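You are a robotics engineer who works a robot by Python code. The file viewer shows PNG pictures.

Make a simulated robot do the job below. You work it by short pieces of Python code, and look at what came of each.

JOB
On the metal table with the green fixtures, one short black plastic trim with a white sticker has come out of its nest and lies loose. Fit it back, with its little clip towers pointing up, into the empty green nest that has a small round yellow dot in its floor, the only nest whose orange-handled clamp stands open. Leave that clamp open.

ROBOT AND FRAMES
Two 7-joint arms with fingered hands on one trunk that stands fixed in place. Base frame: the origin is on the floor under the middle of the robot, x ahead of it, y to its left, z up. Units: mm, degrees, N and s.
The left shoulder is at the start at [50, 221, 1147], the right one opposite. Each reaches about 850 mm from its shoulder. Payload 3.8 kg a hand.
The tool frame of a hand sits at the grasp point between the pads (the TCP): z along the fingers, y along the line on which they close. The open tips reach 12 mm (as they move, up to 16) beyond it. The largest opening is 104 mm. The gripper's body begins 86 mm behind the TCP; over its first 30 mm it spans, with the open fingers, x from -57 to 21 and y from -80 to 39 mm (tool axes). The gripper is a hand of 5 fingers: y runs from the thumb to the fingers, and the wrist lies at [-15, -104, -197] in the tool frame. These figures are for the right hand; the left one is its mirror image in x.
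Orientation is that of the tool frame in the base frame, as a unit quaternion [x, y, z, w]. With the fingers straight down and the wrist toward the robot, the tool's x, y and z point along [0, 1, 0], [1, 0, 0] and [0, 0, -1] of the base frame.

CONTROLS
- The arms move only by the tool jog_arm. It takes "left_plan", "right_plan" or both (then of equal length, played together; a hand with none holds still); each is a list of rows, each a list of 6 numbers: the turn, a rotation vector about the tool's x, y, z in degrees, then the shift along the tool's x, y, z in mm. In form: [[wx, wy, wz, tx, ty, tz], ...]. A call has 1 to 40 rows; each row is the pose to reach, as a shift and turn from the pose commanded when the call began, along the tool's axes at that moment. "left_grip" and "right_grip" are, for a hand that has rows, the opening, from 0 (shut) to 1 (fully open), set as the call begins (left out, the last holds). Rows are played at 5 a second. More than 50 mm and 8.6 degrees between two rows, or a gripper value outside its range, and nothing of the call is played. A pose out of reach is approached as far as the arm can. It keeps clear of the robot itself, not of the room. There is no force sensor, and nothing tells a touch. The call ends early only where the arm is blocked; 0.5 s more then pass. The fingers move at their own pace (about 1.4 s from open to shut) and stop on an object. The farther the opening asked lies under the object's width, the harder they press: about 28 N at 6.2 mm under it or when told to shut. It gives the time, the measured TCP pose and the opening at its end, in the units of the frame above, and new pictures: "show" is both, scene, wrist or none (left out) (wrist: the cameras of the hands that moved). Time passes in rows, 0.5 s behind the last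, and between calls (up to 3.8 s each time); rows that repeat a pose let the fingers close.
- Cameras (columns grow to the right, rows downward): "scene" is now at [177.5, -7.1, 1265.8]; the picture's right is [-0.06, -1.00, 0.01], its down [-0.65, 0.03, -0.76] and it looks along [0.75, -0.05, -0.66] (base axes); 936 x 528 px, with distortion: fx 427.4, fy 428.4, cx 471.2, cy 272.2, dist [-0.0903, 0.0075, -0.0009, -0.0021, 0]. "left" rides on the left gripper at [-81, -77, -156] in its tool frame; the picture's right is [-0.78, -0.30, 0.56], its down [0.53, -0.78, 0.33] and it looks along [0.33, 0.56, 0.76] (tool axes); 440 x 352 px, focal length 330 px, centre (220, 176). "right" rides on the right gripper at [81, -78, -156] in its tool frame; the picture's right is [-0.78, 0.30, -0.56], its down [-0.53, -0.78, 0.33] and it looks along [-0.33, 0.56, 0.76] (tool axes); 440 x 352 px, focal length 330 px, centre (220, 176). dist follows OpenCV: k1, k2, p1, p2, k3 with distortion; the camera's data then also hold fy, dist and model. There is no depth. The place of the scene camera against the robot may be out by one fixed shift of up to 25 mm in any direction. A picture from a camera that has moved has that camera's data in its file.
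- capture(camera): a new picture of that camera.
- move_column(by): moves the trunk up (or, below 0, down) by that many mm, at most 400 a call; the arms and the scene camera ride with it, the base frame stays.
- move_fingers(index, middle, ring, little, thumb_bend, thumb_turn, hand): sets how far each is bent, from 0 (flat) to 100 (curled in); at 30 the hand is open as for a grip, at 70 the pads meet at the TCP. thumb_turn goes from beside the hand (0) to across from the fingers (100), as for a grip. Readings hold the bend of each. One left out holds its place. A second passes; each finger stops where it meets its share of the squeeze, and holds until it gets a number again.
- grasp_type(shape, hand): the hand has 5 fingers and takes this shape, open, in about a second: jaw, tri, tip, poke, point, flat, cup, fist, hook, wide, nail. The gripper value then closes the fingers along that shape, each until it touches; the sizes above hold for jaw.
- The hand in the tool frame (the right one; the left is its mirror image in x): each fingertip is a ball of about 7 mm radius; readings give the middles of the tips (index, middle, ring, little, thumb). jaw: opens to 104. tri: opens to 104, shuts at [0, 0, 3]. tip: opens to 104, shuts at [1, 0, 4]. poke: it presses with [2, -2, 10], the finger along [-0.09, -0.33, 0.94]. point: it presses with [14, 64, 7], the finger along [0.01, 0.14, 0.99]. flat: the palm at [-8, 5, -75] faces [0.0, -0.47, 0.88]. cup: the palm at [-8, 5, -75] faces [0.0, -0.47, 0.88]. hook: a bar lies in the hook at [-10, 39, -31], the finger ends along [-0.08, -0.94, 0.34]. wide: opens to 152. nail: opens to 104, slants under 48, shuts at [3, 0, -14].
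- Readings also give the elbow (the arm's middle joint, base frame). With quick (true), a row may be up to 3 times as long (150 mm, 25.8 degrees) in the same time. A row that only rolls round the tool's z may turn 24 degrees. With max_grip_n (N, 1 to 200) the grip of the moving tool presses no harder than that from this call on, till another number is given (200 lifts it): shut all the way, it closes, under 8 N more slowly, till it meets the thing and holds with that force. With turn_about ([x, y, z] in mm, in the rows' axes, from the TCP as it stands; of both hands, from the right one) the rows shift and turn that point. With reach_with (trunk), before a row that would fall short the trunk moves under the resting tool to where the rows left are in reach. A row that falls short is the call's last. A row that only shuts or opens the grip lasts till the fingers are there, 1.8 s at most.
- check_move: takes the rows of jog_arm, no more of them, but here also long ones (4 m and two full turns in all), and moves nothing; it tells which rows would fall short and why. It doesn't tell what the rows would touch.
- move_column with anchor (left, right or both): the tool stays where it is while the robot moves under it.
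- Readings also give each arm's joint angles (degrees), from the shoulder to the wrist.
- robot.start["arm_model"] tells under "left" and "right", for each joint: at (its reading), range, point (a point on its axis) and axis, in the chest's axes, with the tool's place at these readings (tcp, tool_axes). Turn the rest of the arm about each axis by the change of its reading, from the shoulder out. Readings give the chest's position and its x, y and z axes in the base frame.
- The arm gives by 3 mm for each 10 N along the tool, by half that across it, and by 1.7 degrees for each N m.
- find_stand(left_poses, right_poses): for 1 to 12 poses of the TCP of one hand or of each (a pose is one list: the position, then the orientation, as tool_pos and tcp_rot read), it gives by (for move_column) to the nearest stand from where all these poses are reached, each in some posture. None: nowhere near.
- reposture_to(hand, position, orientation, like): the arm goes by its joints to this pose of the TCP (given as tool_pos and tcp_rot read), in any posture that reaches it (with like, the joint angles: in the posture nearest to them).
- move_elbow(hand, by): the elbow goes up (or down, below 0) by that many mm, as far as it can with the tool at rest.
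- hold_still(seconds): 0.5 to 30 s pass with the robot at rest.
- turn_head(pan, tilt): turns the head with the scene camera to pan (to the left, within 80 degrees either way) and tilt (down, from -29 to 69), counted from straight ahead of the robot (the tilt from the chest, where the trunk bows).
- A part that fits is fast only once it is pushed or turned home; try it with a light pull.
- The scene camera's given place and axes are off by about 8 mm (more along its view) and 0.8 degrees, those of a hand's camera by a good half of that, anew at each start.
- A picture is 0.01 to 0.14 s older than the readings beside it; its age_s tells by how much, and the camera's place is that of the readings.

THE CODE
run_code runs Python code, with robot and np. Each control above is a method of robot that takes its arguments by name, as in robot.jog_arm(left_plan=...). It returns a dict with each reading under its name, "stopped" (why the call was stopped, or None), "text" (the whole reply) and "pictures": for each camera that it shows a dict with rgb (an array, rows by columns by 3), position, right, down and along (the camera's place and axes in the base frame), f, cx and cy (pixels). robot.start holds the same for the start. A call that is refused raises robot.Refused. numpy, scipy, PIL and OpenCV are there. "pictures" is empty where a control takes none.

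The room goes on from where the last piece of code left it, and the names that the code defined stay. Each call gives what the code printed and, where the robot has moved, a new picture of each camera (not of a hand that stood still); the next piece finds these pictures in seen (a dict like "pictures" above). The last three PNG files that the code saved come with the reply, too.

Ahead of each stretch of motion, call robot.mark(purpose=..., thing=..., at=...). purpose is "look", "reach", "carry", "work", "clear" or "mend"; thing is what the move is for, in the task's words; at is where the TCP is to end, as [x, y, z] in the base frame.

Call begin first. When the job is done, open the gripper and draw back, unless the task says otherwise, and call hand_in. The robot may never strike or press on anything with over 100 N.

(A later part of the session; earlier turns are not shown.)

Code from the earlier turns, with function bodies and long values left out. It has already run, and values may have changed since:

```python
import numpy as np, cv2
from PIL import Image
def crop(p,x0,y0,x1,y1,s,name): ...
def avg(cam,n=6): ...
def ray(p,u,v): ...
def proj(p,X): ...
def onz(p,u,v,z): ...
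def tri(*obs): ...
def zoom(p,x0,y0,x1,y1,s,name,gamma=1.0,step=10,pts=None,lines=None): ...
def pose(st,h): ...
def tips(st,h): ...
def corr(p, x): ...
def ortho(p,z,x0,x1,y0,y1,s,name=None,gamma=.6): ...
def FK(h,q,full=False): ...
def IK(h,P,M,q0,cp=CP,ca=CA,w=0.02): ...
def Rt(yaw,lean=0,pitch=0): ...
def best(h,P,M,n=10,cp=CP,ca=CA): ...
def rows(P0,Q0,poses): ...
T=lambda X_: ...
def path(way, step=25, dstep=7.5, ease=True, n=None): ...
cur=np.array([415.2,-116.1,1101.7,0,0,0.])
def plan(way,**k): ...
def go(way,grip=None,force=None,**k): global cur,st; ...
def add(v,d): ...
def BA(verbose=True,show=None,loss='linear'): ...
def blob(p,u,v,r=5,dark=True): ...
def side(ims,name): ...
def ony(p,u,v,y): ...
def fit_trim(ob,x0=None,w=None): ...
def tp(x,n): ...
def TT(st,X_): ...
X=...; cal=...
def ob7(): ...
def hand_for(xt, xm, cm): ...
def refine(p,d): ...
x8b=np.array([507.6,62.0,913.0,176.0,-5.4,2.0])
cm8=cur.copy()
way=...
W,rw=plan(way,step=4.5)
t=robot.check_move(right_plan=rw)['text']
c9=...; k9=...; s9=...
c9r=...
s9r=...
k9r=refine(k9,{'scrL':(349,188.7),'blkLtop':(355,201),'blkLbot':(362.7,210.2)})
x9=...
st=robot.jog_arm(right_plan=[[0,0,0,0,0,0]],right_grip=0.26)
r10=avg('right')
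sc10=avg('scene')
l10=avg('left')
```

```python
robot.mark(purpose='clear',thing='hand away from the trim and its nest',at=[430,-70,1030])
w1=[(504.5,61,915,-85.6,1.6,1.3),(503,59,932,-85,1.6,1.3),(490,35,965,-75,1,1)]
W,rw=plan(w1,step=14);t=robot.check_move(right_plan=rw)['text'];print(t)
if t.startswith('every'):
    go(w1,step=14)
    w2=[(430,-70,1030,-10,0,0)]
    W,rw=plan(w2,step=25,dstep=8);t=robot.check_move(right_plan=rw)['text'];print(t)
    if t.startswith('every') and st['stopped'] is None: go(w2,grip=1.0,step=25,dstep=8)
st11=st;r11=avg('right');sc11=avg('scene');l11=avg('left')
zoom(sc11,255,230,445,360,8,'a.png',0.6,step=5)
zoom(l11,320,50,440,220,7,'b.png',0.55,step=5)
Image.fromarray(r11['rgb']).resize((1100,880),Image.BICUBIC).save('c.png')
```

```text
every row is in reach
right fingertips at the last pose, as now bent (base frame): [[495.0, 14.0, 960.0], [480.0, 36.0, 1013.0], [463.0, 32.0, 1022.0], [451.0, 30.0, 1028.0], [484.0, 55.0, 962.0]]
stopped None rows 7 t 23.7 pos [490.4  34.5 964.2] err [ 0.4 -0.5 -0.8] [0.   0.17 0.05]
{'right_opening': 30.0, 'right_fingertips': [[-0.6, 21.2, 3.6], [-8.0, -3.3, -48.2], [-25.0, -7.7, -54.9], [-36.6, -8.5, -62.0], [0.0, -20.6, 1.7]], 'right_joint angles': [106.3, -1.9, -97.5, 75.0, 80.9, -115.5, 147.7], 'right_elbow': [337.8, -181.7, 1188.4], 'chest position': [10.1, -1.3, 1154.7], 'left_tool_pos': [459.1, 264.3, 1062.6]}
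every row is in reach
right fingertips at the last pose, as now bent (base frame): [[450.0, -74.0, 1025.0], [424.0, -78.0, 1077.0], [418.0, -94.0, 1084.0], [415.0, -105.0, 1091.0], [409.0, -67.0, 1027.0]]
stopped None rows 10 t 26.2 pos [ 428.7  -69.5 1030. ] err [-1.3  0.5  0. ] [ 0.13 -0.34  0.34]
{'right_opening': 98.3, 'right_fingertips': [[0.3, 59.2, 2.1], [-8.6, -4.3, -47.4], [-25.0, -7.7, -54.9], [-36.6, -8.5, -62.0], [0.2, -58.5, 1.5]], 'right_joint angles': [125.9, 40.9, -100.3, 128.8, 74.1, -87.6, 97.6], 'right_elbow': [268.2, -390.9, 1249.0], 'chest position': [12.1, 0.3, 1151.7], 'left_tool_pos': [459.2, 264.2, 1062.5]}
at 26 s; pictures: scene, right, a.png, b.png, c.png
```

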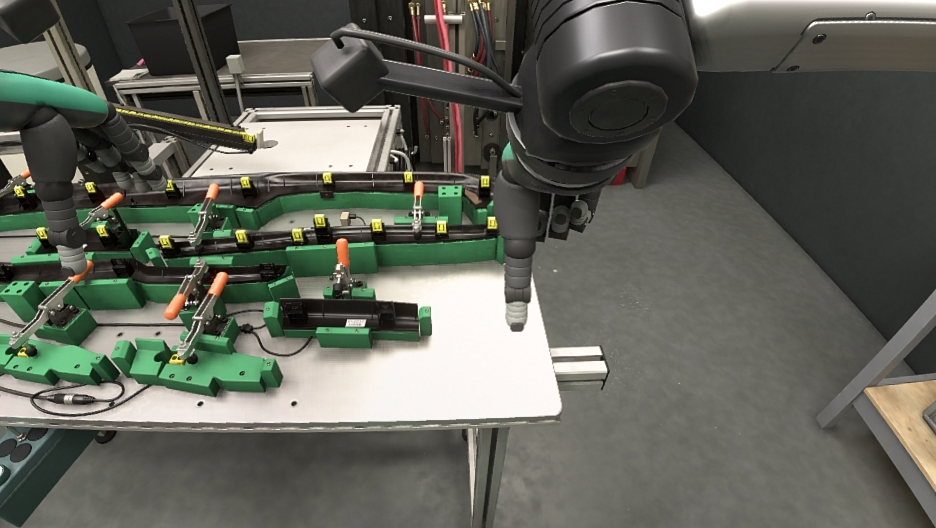

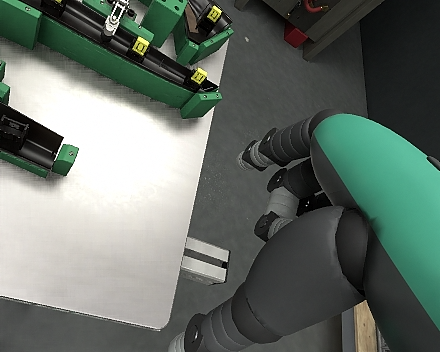

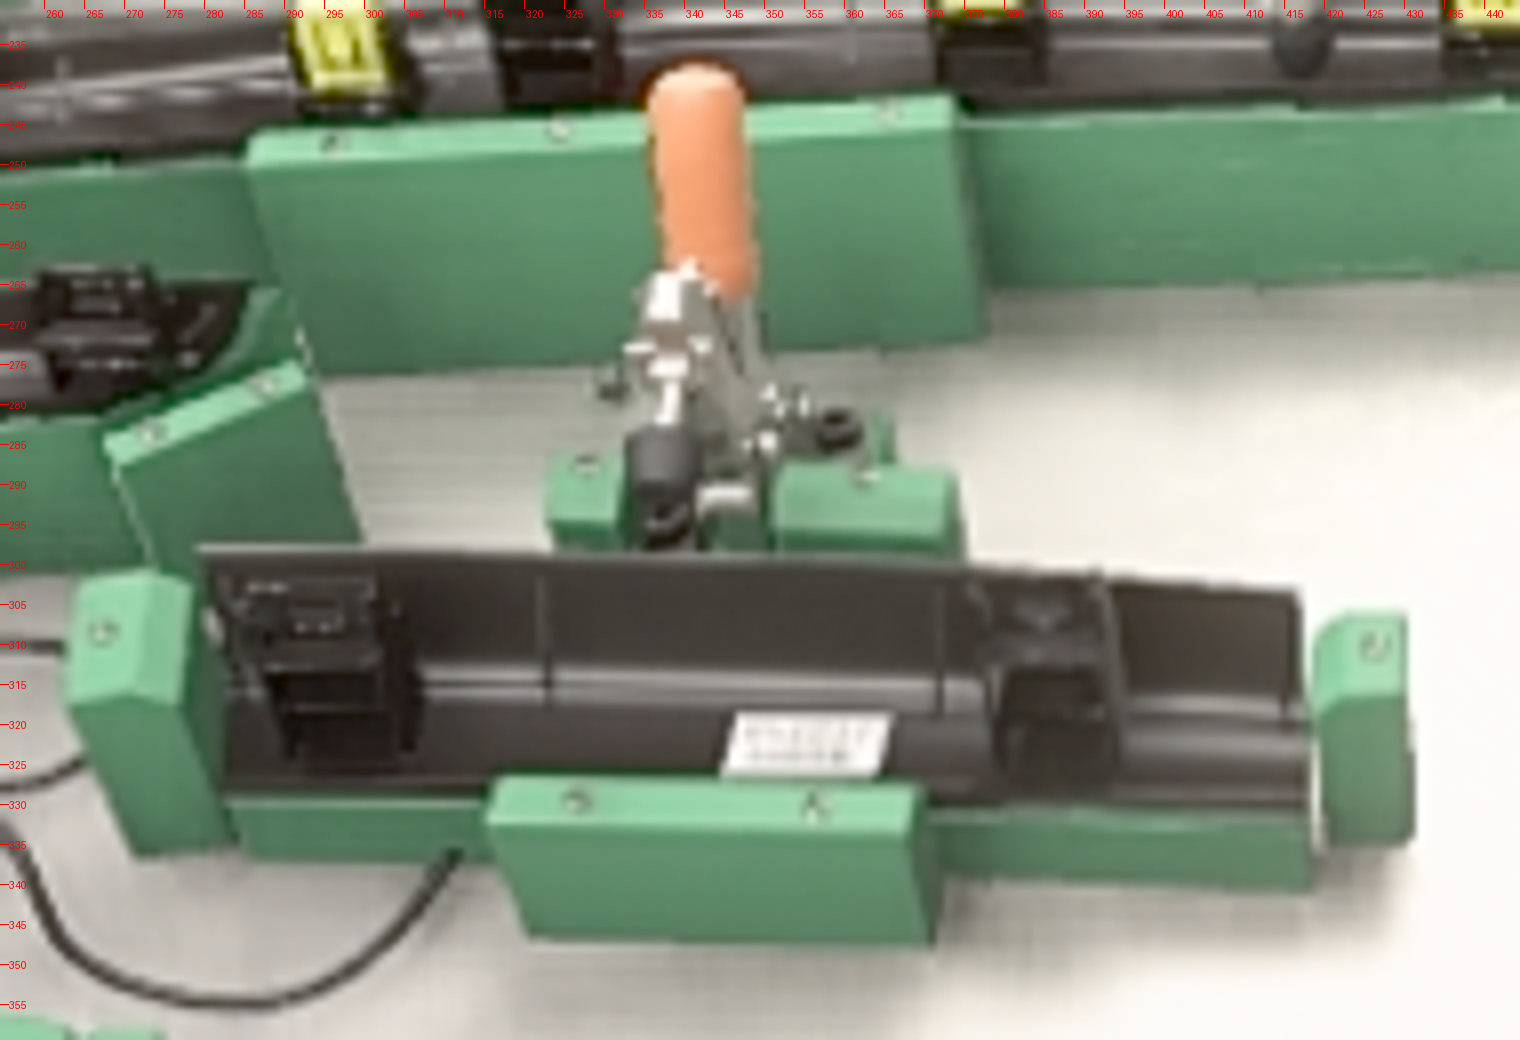

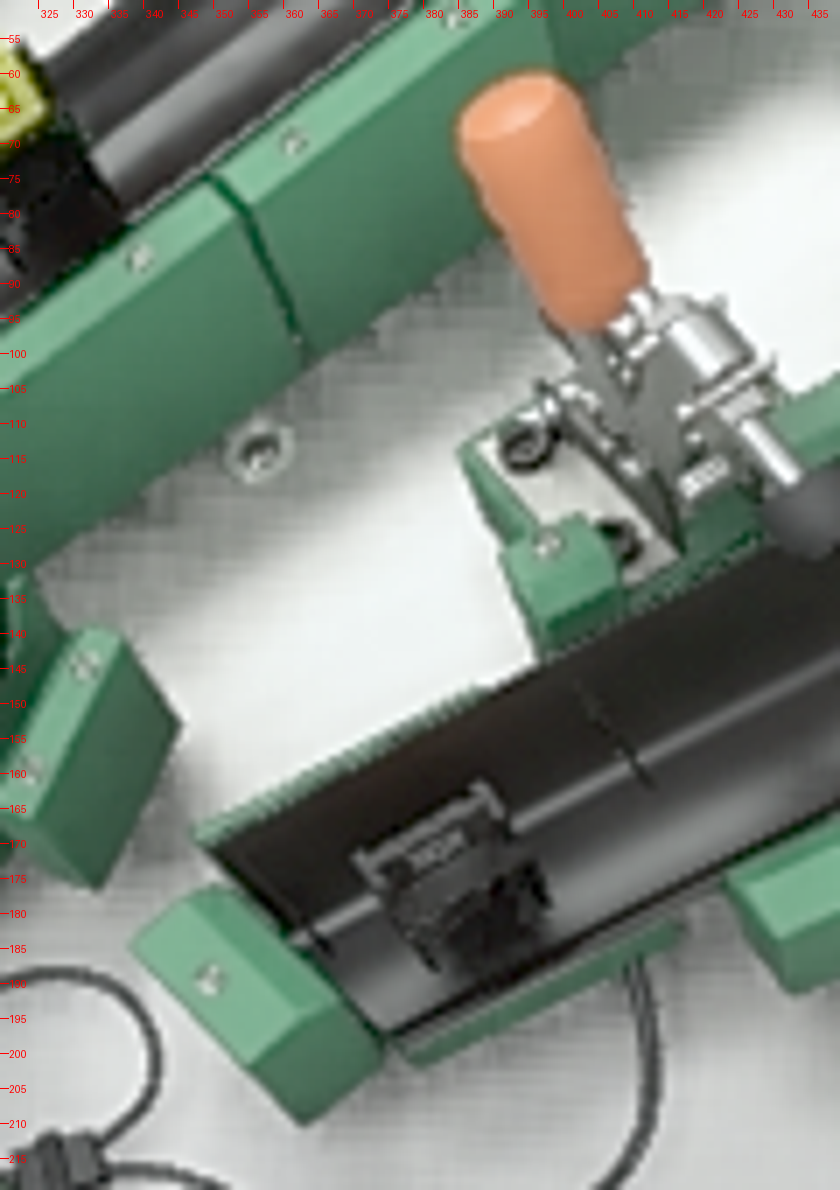

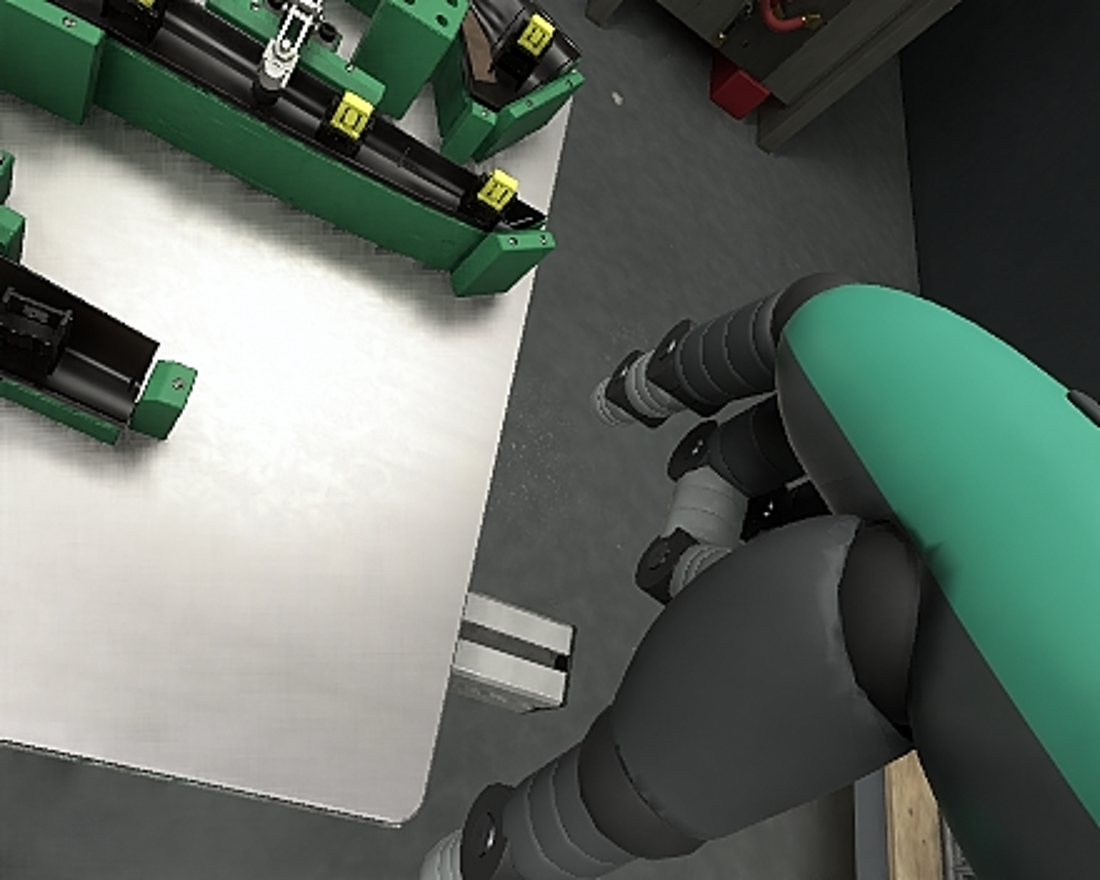

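```python
s11=refine(corr(sc11,cal[0]),{'scrR':(426.3,310.1),'blkRbot':(431.2,334.3),'scrL':(267.4,308.3),'fs1':(326.6,329.5),'fs2':(356.3,330),'f1':(273.5,283.4),'f2':(287.3,277.4),'scrB1':(327.9,287.4),'fbBR':(371.2,347.7),'rubber':(337.3,286.8)})
k11=refine(corr(l11,cal[2]),{'scrL':(349.6,189.3),'blkLtop':(355.5,201.4),'blkLbot':(363.2,210.4),'scrB1':(397.8,127.3),'f2':(331.7,144.8),'handle':(392.5,65)})
c11=corr(r11,cal[1])
zoom(r11,0,90,100,190,12,'a.png',0.45,step=5,pts=proj(c11,[X[n] for n in ['scrR','blkRbot','floorNR','wallR']]))
print('NR',tri((s11,279,297.7),(k11,348,170.2)),'seat',tp([508.5,62.6,891,176.3,0,0],'trimNR').round(1))
print('NL',tri((s11,416.7,303.3),(c11,63.7,137.3)),'seat',tp([508.5,62.6,891,176.3,0,0],'trimNL').round(1))
print('FR',tri((s11,282.3,328.7),(k11,376.3,199.3)),'seat',tp([508.5,62.6,891,176.3,0,0],'trimFR').round(1))
print('sticker',proj(s11,[tp([508.5,62.6,891,176.3,0,0],n) for n in ['st4','st3']]).round(1),'seen (366,318.5),(346.3,318.5)')
```

```text
refine [-0.01 -0.01  0.03  0.05  0.2   0.13] [0.1 0.3 0.2 0.6 0.5 0.2 0.2 0.2 0.6 0.5]
refine [ 0.01 -0.02  0.01 -0.06  0.02  0.16] [0.1 0.1 0.1 0.1 0.2 0.2]
NR (array([534.1, 192.6, 894. ]), [0.3, 0.3]) seat [536.3 191.6 894.1]
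NL (array([520.5,  27.5, 893.9]), [0.7, 0.7]) seat [520.   26.3 895.1]
FR (array([501.3, 185.5, 874.5]), [0.5, 0.5]) seat [501.3 185.  877.8]
sticker [[365.8 318.5]
 [347.3 317.8]] seen (366,318.5),(346.3,318.5)
at 26 s; pictures: a.png
```

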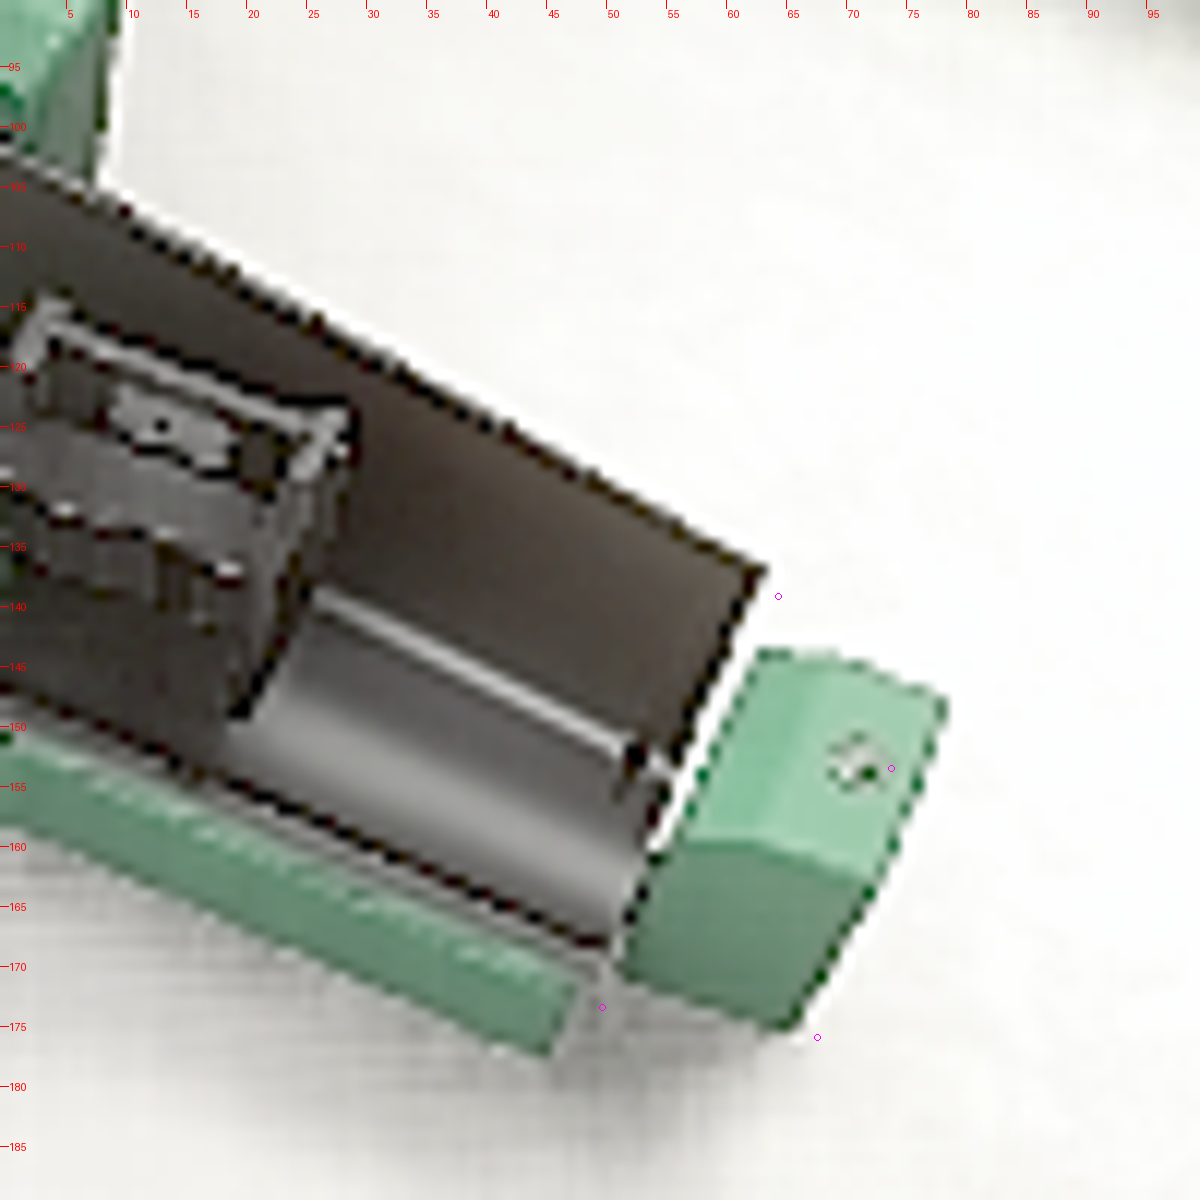

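Request:
hand_in()

```text
Handed in.
```

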